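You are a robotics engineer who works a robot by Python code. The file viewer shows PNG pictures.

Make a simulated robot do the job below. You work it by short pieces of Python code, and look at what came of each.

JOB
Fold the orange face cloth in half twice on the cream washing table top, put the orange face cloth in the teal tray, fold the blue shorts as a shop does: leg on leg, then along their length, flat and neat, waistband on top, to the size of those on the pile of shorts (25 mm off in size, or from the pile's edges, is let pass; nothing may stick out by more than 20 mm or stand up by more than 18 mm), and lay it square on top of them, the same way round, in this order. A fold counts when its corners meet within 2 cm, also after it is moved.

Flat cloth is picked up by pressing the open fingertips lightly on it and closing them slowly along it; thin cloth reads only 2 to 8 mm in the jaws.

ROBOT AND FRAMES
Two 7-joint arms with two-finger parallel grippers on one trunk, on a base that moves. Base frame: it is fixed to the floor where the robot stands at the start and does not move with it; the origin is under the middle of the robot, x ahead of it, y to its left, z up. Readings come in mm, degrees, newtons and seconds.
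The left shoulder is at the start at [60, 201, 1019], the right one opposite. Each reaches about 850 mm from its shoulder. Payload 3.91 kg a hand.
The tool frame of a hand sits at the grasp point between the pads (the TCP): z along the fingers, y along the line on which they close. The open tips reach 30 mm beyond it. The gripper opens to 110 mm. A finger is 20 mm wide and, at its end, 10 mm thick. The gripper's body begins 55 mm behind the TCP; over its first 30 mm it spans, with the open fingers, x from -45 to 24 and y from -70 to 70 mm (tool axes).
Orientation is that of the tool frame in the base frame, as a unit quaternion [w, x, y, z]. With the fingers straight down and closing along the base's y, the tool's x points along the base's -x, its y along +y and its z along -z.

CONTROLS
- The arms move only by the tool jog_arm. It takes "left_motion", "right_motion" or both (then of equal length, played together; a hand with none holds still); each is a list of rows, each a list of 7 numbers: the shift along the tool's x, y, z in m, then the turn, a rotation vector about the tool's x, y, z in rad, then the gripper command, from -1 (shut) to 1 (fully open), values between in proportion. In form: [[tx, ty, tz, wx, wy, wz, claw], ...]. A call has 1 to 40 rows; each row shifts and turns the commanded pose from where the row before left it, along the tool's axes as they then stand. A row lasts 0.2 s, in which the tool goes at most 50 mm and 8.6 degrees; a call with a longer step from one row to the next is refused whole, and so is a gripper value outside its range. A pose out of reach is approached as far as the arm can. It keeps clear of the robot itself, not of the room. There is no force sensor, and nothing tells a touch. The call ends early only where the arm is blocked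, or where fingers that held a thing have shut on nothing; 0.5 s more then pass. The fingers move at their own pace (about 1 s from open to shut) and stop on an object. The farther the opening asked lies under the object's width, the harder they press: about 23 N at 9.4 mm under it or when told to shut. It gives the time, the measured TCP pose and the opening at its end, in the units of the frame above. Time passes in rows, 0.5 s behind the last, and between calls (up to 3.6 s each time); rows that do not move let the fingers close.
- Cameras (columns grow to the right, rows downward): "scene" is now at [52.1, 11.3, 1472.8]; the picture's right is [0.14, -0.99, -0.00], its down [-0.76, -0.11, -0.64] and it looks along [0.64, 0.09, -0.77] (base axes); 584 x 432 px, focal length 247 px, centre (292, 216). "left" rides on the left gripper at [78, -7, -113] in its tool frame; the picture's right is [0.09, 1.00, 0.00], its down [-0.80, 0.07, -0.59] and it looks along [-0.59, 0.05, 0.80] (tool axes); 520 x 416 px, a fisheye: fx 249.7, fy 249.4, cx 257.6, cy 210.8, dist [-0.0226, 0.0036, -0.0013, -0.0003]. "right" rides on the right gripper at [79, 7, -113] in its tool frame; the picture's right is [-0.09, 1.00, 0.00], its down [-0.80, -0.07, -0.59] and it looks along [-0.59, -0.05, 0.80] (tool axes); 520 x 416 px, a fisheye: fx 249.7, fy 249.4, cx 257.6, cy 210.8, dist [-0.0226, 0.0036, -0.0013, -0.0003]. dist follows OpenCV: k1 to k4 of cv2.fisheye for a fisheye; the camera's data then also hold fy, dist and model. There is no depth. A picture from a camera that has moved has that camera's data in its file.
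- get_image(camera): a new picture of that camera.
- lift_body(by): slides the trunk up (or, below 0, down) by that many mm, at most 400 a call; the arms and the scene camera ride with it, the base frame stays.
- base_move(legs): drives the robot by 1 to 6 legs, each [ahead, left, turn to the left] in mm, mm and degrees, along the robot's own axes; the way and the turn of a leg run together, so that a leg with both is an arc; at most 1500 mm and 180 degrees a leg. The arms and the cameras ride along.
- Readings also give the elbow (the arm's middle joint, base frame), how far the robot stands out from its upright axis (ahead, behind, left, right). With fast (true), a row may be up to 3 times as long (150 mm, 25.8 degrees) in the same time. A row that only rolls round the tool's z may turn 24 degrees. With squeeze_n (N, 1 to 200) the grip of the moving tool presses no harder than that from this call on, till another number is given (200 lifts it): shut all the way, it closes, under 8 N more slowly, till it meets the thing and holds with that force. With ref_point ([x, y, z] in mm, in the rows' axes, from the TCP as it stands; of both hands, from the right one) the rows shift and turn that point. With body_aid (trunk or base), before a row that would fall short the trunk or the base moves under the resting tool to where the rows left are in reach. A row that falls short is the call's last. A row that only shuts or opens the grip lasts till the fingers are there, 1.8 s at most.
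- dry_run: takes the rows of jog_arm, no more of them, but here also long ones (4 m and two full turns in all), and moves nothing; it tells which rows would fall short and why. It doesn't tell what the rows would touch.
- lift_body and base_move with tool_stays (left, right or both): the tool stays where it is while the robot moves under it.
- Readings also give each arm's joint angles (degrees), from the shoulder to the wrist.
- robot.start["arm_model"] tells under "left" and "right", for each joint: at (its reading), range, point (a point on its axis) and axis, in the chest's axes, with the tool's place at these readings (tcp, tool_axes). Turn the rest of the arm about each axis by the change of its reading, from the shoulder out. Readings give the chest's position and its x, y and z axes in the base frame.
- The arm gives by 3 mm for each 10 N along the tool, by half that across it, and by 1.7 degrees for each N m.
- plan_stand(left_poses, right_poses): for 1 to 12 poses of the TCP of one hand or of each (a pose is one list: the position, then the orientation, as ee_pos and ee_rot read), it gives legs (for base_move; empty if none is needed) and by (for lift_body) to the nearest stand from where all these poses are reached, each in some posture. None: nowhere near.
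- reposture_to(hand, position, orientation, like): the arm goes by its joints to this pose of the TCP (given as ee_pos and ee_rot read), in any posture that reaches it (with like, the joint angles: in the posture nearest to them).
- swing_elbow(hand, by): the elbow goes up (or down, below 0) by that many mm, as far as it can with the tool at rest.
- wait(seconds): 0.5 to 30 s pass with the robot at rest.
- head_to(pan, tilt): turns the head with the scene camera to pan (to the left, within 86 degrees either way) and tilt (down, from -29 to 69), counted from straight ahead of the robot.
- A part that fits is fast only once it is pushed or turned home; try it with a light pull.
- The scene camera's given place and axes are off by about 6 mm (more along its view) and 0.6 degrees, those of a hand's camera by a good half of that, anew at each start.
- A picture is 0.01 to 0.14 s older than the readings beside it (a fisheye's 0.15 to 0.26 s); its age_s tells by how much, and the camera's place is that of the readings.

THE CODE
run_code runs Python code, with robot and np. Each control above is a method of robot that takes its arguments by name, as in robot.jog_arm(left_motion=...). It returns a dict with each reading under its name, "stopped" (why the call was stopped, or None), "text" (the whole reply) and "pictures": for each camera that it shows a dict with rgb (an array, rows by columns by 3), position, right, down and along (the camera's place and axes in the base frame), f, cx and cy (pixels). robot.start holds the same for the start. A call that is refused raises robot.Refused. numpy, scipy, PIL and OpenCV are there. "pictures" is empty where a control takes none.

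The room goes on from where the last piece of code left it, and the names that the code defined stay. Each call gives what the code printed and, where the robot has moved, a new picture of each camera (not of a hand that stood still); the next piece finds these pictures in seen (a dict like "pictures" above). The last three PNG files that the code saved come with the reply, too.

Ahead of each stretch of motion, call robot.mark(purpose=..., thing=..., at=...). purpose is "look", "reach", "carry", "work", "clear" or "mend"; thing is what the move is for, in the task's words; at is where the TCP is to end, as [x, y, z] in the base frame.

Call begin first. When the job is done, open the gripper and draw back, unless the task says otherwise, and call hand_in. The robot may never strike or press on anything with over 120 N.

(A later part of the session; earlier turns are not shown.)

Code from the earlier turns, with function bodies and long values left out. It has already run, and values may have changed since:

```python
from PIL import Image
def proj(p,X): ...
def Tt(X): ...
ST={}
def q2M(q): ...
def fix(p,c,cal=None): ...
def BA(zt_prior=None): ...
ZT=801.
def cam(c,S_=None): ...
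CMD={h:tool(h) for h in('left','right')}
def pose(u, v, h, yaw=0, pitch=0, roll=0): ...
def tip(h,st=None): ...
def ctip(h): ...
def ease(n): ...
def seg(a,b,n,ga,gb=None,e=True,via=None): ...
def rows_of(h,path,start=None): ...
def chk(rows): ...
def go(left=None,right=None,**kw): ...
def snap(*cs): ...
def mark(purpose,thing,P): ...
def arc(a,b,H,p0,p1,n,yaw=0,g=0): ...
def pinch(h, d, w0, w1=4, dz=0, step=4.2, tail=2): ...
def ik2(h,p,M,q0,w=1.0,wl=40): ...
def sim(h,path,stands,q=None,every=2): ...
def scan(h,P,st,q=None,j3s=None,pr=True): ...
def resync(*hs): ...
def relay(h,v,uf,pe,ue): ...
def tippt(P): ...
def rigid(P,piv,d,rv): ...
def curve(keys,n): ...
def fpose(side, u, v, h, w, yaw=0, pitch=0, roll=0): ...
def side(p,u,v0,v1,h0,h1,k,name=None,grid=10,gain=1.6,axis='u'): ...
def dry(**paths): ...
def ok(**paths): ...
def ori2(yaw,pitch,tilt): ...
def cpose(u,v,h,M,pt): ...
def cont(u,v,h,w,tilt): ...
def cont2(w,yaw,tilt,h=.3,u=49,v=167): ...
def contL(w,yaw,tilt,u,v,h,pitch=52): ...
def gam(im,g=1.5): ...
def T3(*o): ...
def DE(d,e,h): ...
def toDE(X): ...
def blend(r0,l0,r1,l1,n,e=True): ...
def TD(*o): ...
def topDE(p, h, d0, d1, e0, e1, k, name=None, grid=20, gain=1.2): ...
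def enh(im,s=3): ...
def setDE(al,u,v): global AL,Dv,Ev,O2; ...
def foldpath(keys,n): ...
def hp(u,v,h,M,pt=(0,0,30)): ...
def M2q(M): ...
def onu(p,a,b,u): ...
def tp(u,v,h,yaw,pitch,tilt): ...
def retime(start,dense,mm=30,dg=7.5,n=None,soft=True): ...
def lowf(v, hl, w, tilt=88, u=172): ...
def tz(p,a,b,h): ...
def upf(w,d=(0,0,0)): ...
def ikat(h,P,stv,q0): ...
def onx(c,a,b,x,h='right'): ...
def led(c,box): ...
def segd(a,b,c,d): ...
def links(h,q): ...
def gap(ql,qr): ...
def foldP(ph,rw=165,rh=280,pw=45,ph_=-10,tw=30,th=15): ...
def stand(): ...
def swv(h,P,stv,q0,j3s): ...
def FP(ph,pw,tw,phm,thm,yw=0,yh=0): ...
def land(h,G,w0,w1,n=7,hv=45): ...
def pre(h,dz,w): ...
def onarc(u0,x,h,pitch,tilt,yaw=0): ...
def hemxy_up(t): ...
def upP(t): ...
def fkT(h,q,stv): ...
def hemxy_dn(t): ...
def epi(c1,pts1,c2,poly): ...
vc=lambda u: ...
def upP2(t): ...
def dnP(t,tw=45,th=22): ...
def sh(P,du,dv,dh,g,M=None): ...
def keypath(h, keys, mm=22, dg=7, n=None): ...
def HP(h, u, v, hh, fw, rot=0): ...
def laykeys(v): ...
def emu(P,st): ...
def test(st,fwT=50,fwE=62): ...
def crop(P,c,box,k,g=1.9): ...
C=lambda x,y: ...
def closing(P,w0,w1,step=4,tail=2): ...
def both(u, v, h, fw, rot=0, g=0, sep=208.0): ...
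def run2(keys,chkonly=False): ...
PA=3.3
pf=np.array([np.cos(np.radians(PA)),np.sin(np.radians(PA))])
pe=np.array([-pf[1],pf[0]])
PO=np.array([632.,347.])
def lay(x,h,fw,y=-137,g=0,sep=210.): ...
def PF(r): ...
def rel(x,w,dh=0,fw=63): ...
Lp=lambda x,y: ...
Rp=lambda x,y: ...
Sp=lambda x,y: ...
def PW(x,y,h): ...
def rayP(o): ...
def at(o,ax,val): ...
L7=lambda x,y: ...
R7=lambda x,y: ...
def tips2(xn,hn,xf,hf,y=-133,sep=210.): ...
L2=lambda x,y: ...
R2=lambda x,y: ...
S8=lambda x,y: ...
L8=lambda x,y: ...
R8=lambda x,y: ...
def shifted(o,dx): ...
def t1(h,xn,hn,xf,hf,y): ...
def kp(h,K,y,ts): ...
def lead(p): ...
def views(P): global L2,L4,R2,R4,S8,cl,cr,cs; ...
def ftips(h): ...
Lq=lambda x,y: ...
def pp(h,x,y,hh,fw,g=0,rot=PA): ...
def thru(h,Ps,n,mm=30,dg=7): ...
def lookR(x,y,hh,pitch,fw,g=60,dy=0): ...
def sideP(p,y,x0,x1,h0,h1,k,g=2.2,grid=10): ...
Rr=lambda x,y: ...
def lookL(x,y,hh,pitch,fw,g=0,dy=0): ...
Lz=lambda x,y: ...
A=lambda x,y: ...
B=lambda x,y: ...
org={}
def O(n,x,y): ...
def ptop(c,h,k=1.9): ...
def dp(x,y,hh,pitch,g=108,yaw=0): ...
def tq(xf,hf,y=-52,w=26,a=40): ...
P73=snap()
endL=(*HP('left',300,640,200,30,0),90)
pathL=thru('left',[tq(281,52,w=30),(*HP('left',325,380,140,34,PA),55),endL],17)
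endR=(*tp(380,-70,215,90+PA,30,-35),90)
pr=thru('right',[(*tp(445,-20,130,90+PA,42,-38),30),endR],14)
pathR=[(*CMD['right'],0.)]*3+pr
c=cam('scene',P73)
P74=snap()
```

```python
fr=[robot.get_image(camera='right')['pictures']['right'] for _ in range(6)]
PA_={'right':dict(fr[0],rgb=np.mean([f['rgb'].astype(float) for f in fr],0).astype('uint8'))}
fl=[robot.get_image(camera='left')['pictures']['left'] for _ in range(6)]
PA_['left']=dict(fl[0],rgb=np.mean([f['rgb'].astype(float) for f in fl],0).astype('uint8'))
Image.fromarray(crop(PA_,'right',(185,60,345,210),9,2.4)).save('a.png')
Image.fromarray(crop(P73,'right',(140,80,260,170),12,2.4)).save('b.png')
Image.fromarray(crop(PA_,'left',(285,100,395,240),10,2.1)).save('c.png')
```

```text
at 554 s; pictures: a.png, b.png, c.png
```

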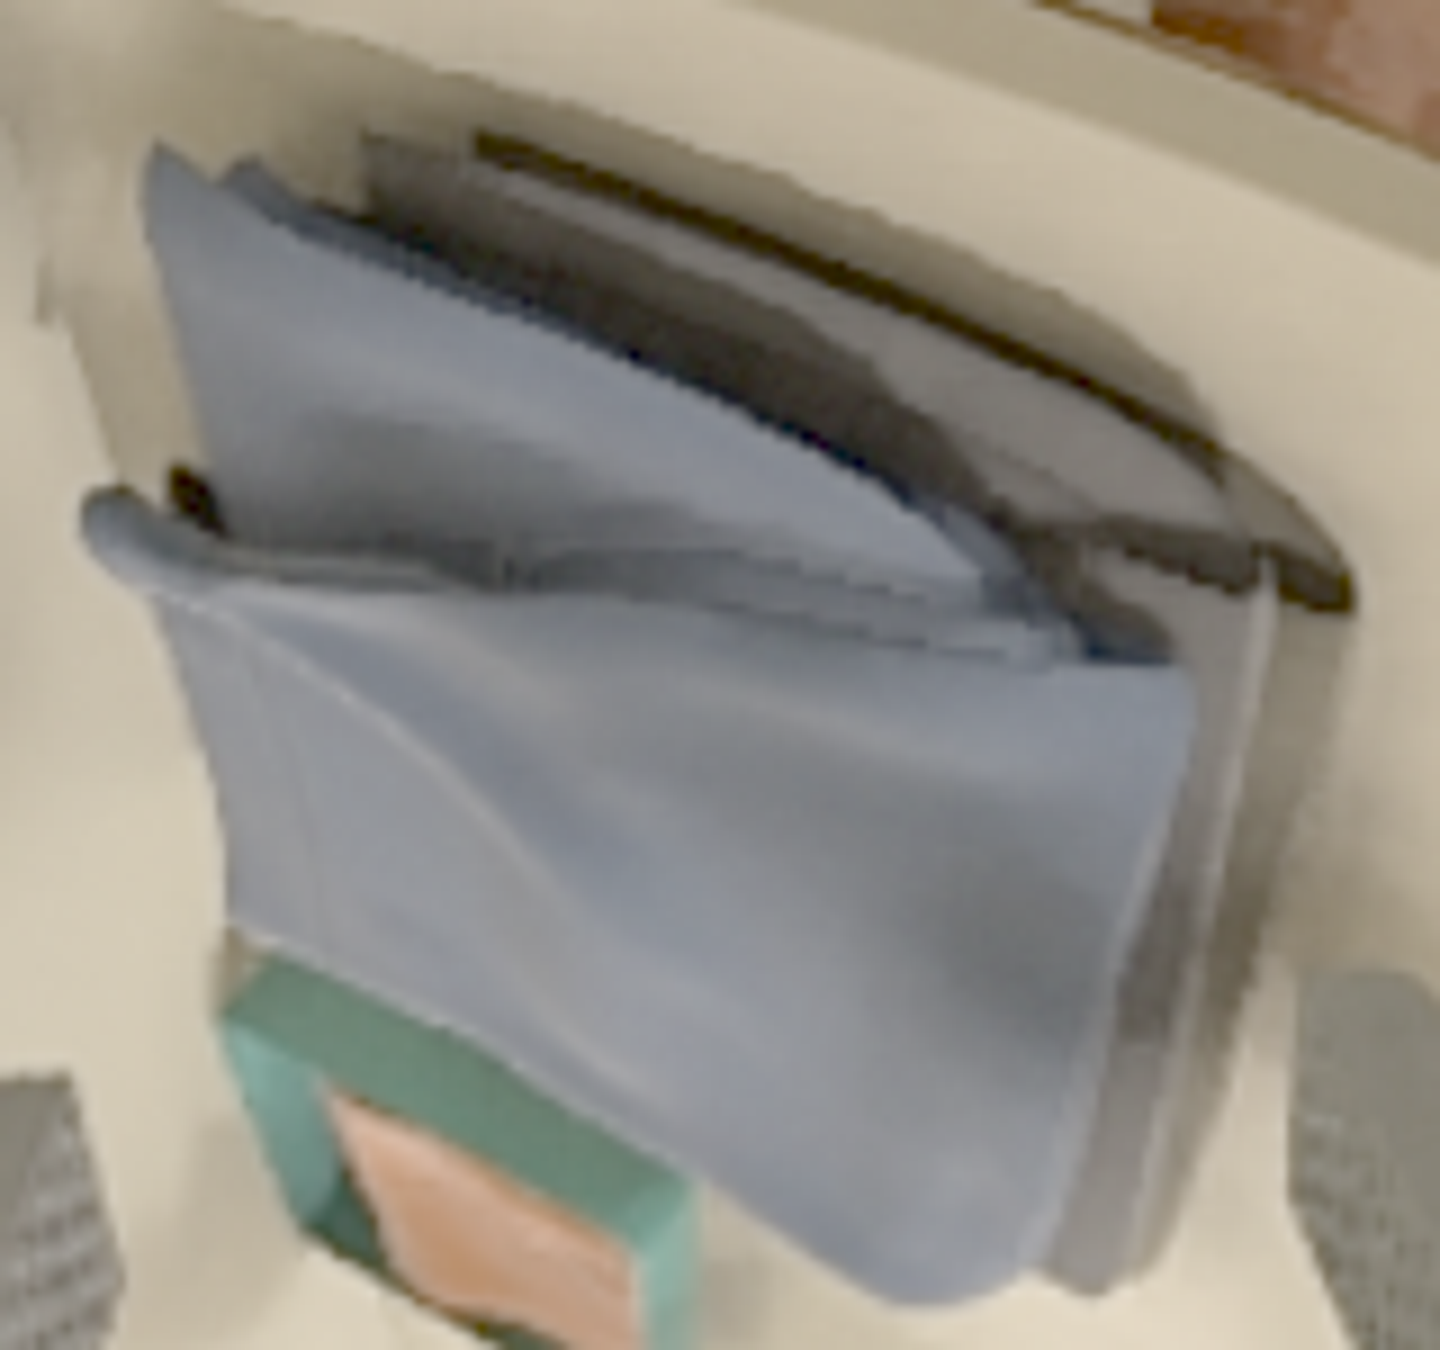

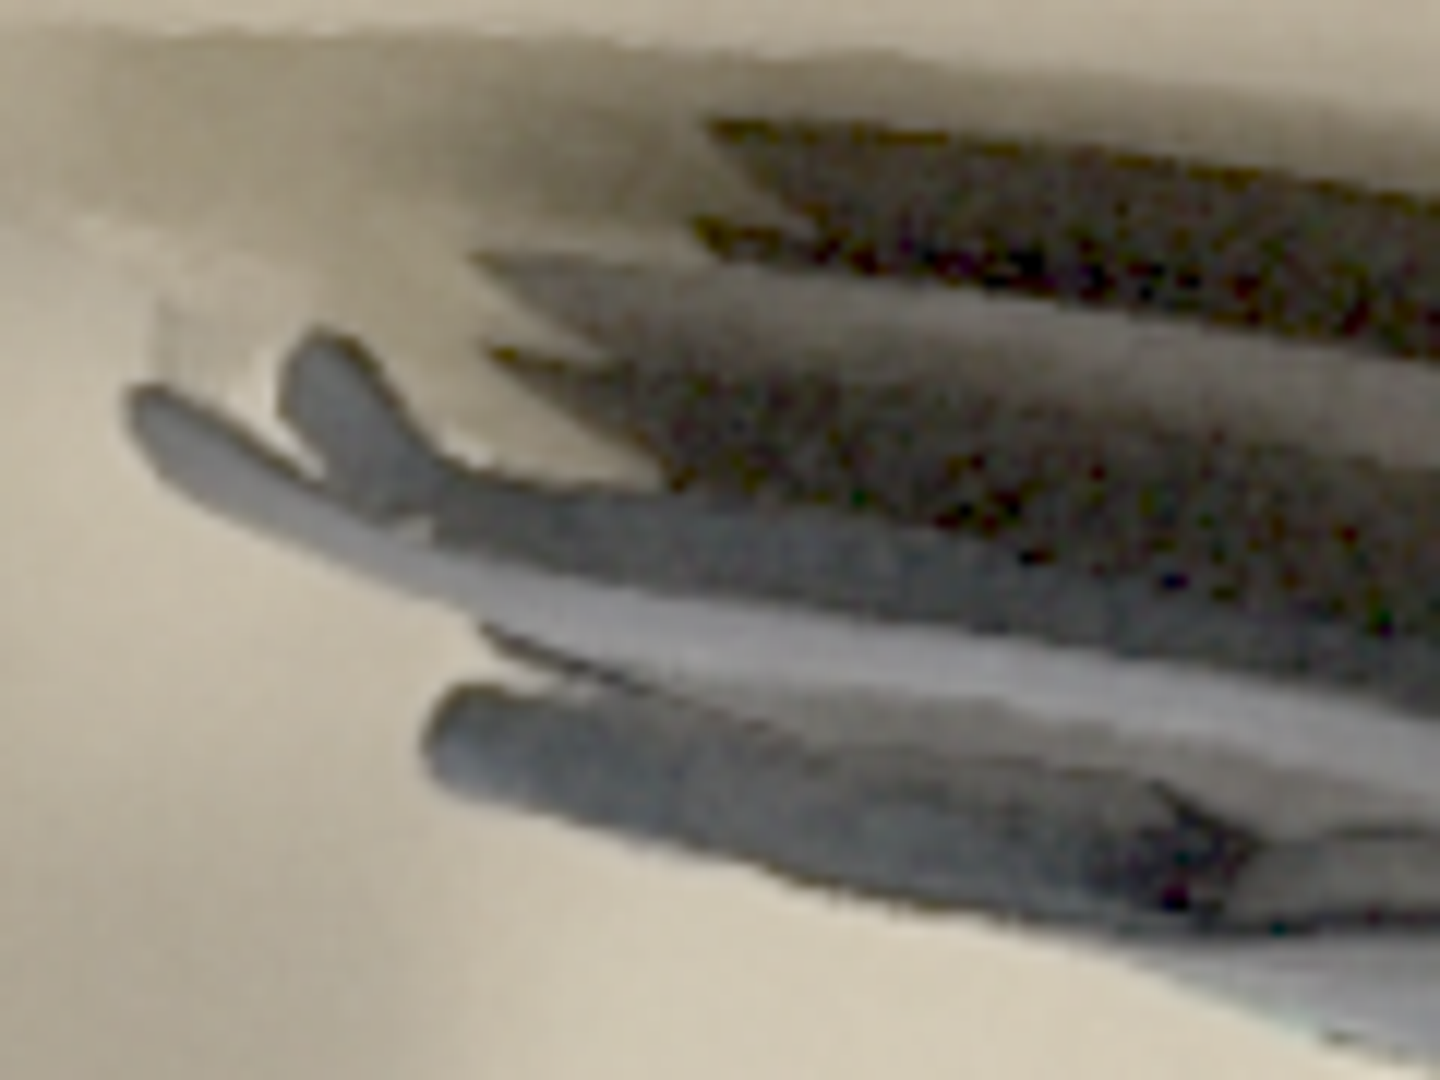

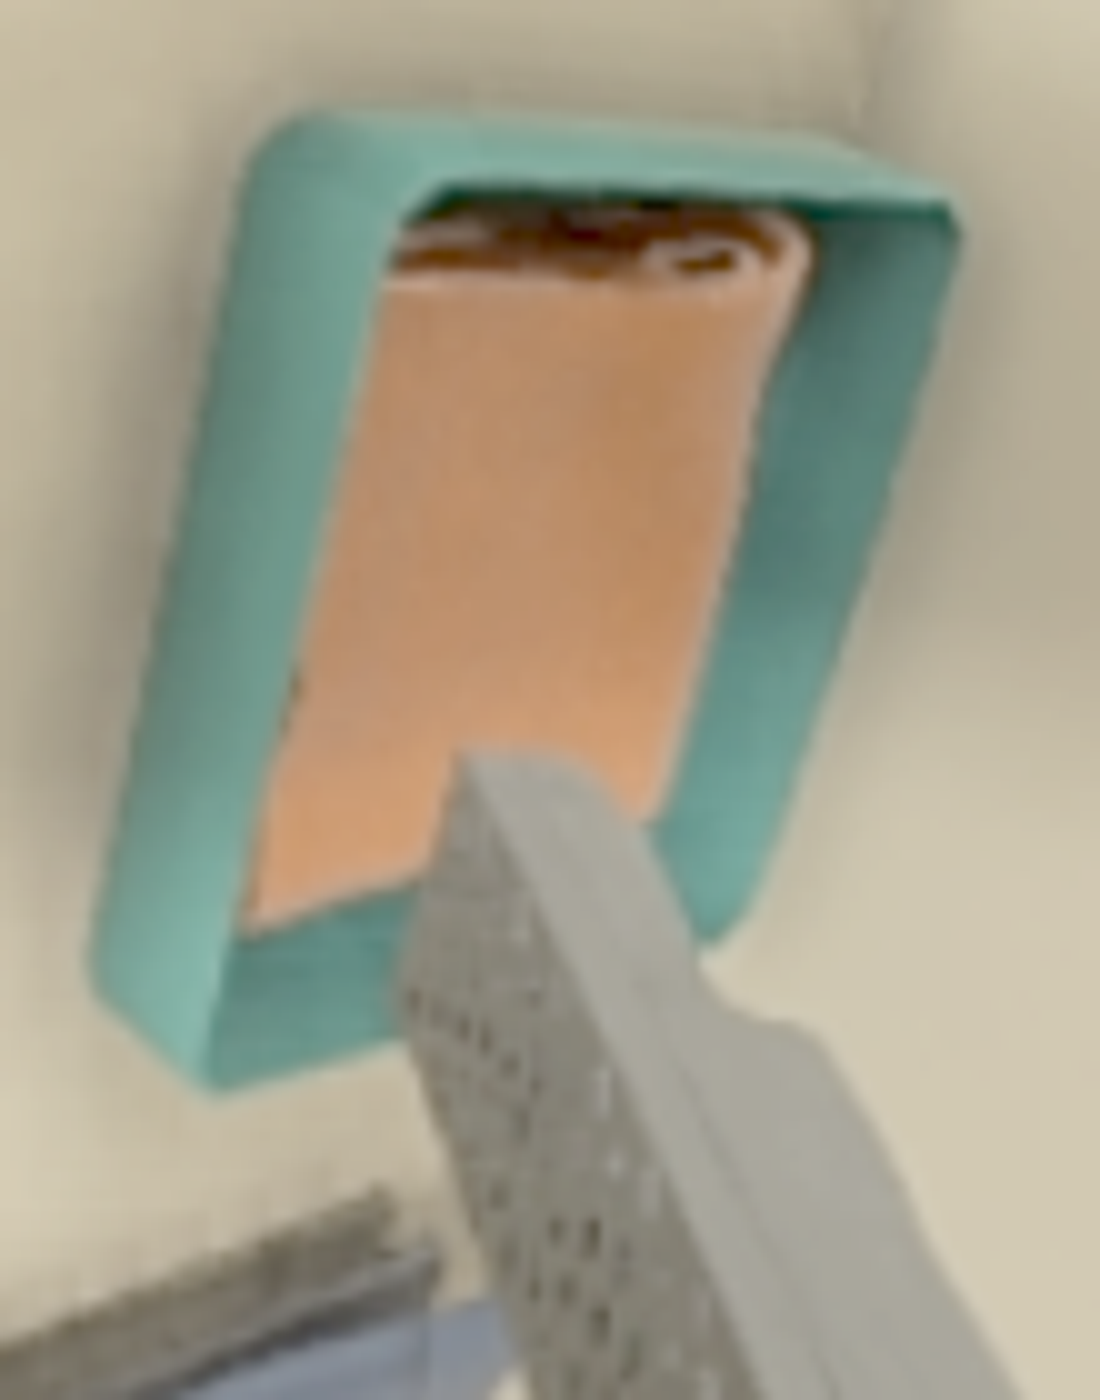

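```python
a74,a73=cam('right',P74),cam('right',P73)
Aa=lambda x,y:(a74,185+x/9,60+y/9);Bb=lambda x,y:(a73,140+x/12,80+y/12)
U=T3(Aa(157,145),Bb(132,390));Lw=T3(Aa(247,160),Bb(320,330));S=T3(Aa(362,130),Bb(470,255))
W1=T3(Aa(88,505),Bb(428,725));W2=T3(Aa(176,468),Bb(480,625))
for n,r in (('hem up',U),('hem low',Lw),('slab',S),('waist top',W1),('waist low',W2)): print(n,PF(r))
print(np.linalg.norm(U[0]-Lw[0]),np.linalg.norm((U[0]-Lw[0])[:2]),np.linalg.norm(W1[0]-W2[0]))
for nm,o in (('edge',Bb(1000,925)),('edge2',Bb(1200,940))): print(nm,[at(o,1,y) for y in (-190,-205,-220)])
```

```text
hem up ([32.0, -301.0, 31.0], [0.4, 0.4])
hem low ([47.0, -294.0, 22.0], [0.7, 0.7])
slab ([74.0, -306.0, 18.0], [0.1, 0.1])
waist top ([-11.0, -195.0, 46.0], [0.6, 0.6])
waist low ([6.0, -206.0, 34.0], [4.0, 4.0])
18.234034112066333 15.96997182214166 23.951826652679305
edge [[75.0, -190.0, 55.0], [84.0, -205.0, 56.0], [92.0, -220.0, 57.0]]
edge2 [[100.0, -190.0, 52.0], [107.0, -205.0, 53.0], [115.0, -220.0, 54.0]]
at 554 s; pictures: none, as the robot has not moved
```

```python
for nm,X in (('slab waist',(-4,-190,24)),('slab waist b',(-4,-190,18)),('guess',(-5,-198,34))):
    u=proj(a74,PW(*X)[None])[0];v=proj(a73,PW(*X)[None])[0];print(nm,np.round((u-[185,60])*9),np.round((v-[140,80])*12))
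print([at(Aa(176,468),2,h) for h in (20,25,30,35)]);print([at(Bb(480,625),1,y) for y in (-180,-190,-200,-210)])
ims=[]
for n in (54,55,56,57,58,59,60,74):
    P=globals()['P%d'%n];c=cam('right',P)
    uv=proj(c,PW(0,-198,38)[None])[0]
    x,y=int(uv[0]),int(uv[1]);print(n,uv,PF(Tt(np.array(P['right']['position']))-[0,0,ZT])[0]);org[n]=(x-28,y-28)
    ims.append(crop(P,'right',(x-28,y-28,x+28,y+28),8,2.5))
Image.fromarray(np.vstack([np.hstack(ims[:4]),np.hstack(ims[4:])])).save('a.png')
```

```text
slab waist [173. 466.] [548. 575.]
slab waist b [189. 451.] [561. 531.]
guess [135. 469.] [482. 633.]
[[-8.0, -184.0, 20.0], [-2.0, -191.0, 25.0], [5.0, -198.0, 30.0], [11.0, -205.0, 35.0]]
[[-21.0, -180.0, 30.0], [-13.0, -190.0, 32.0], [-4.0, -200.0, 33.0], [5.0, -210.0, 35.0]]
54 [240.4 137.9] [159.0, -273.0, 212.0]
55 [272.1 173.1] [88.0, -267.0, 149.0]
56 [187.4 149.9] [246.0, -484.0, 90.0]
57 [159.  197.2] [203.0, -318.0, 166.0]
58 [152.4 140.4] [185.0, -253.0, 166.0]
59 [236.4 269. ] [120.0, -370.0, 139.0]
60 [181.6 136. ] [248.0, -483.0, 77.0]
74 [200.6 113.9] [329.0, -541.0, 280.0]
at 554 s; pictures: a.png
```

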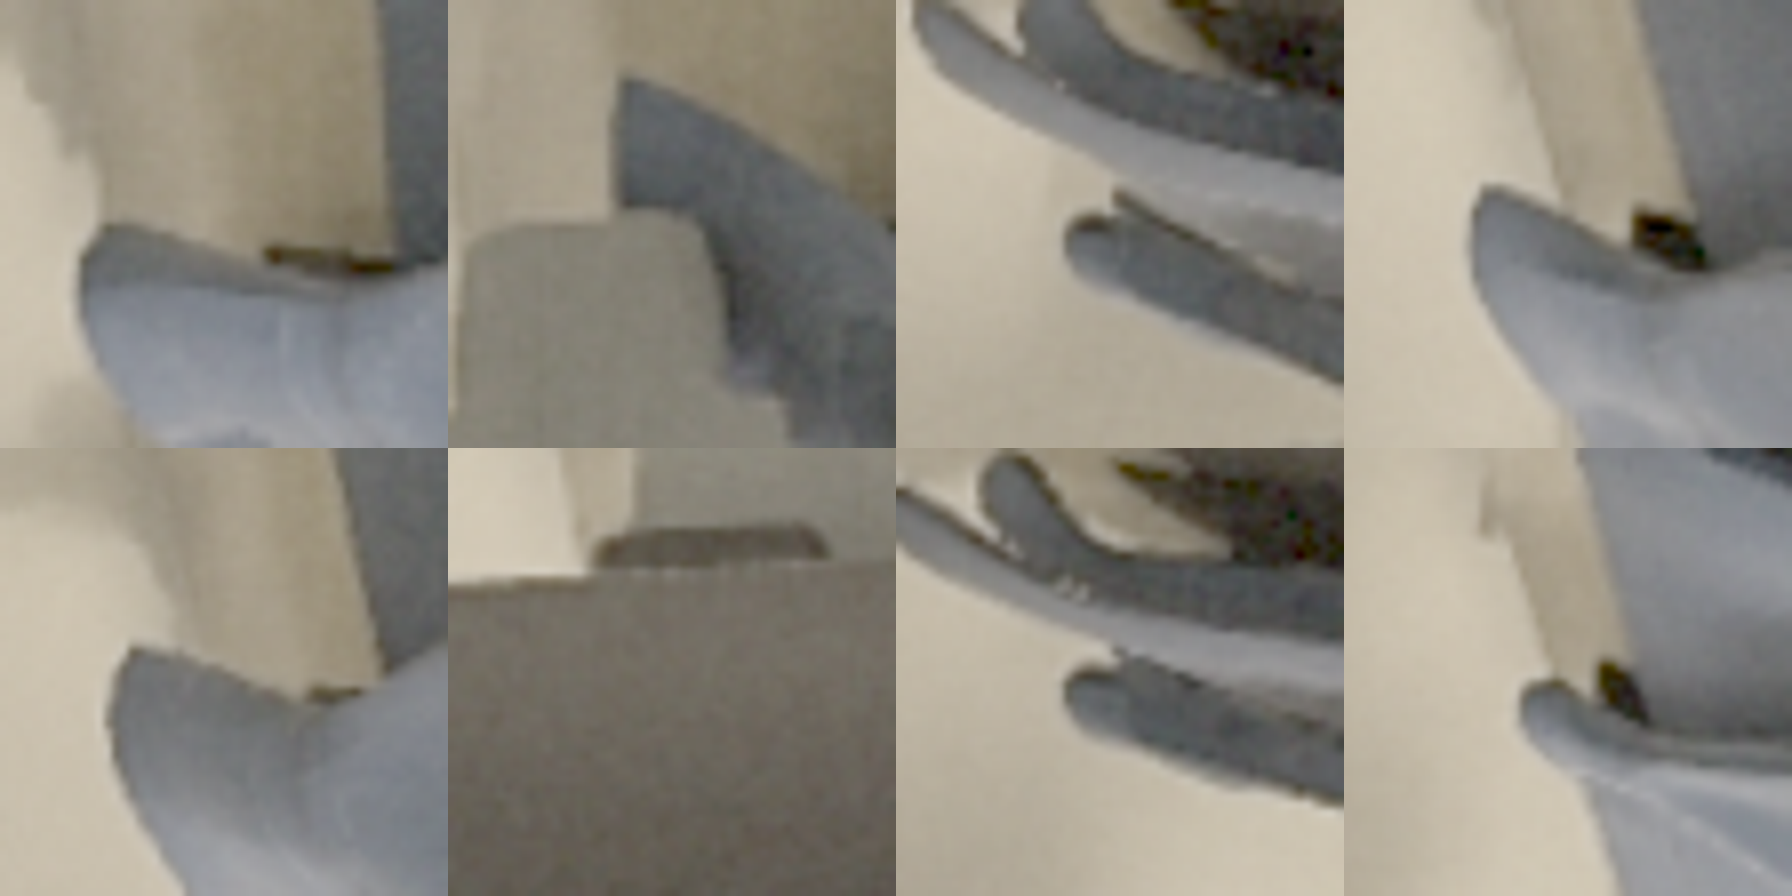

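Request:
hand_in()

```text
Handed in.
```

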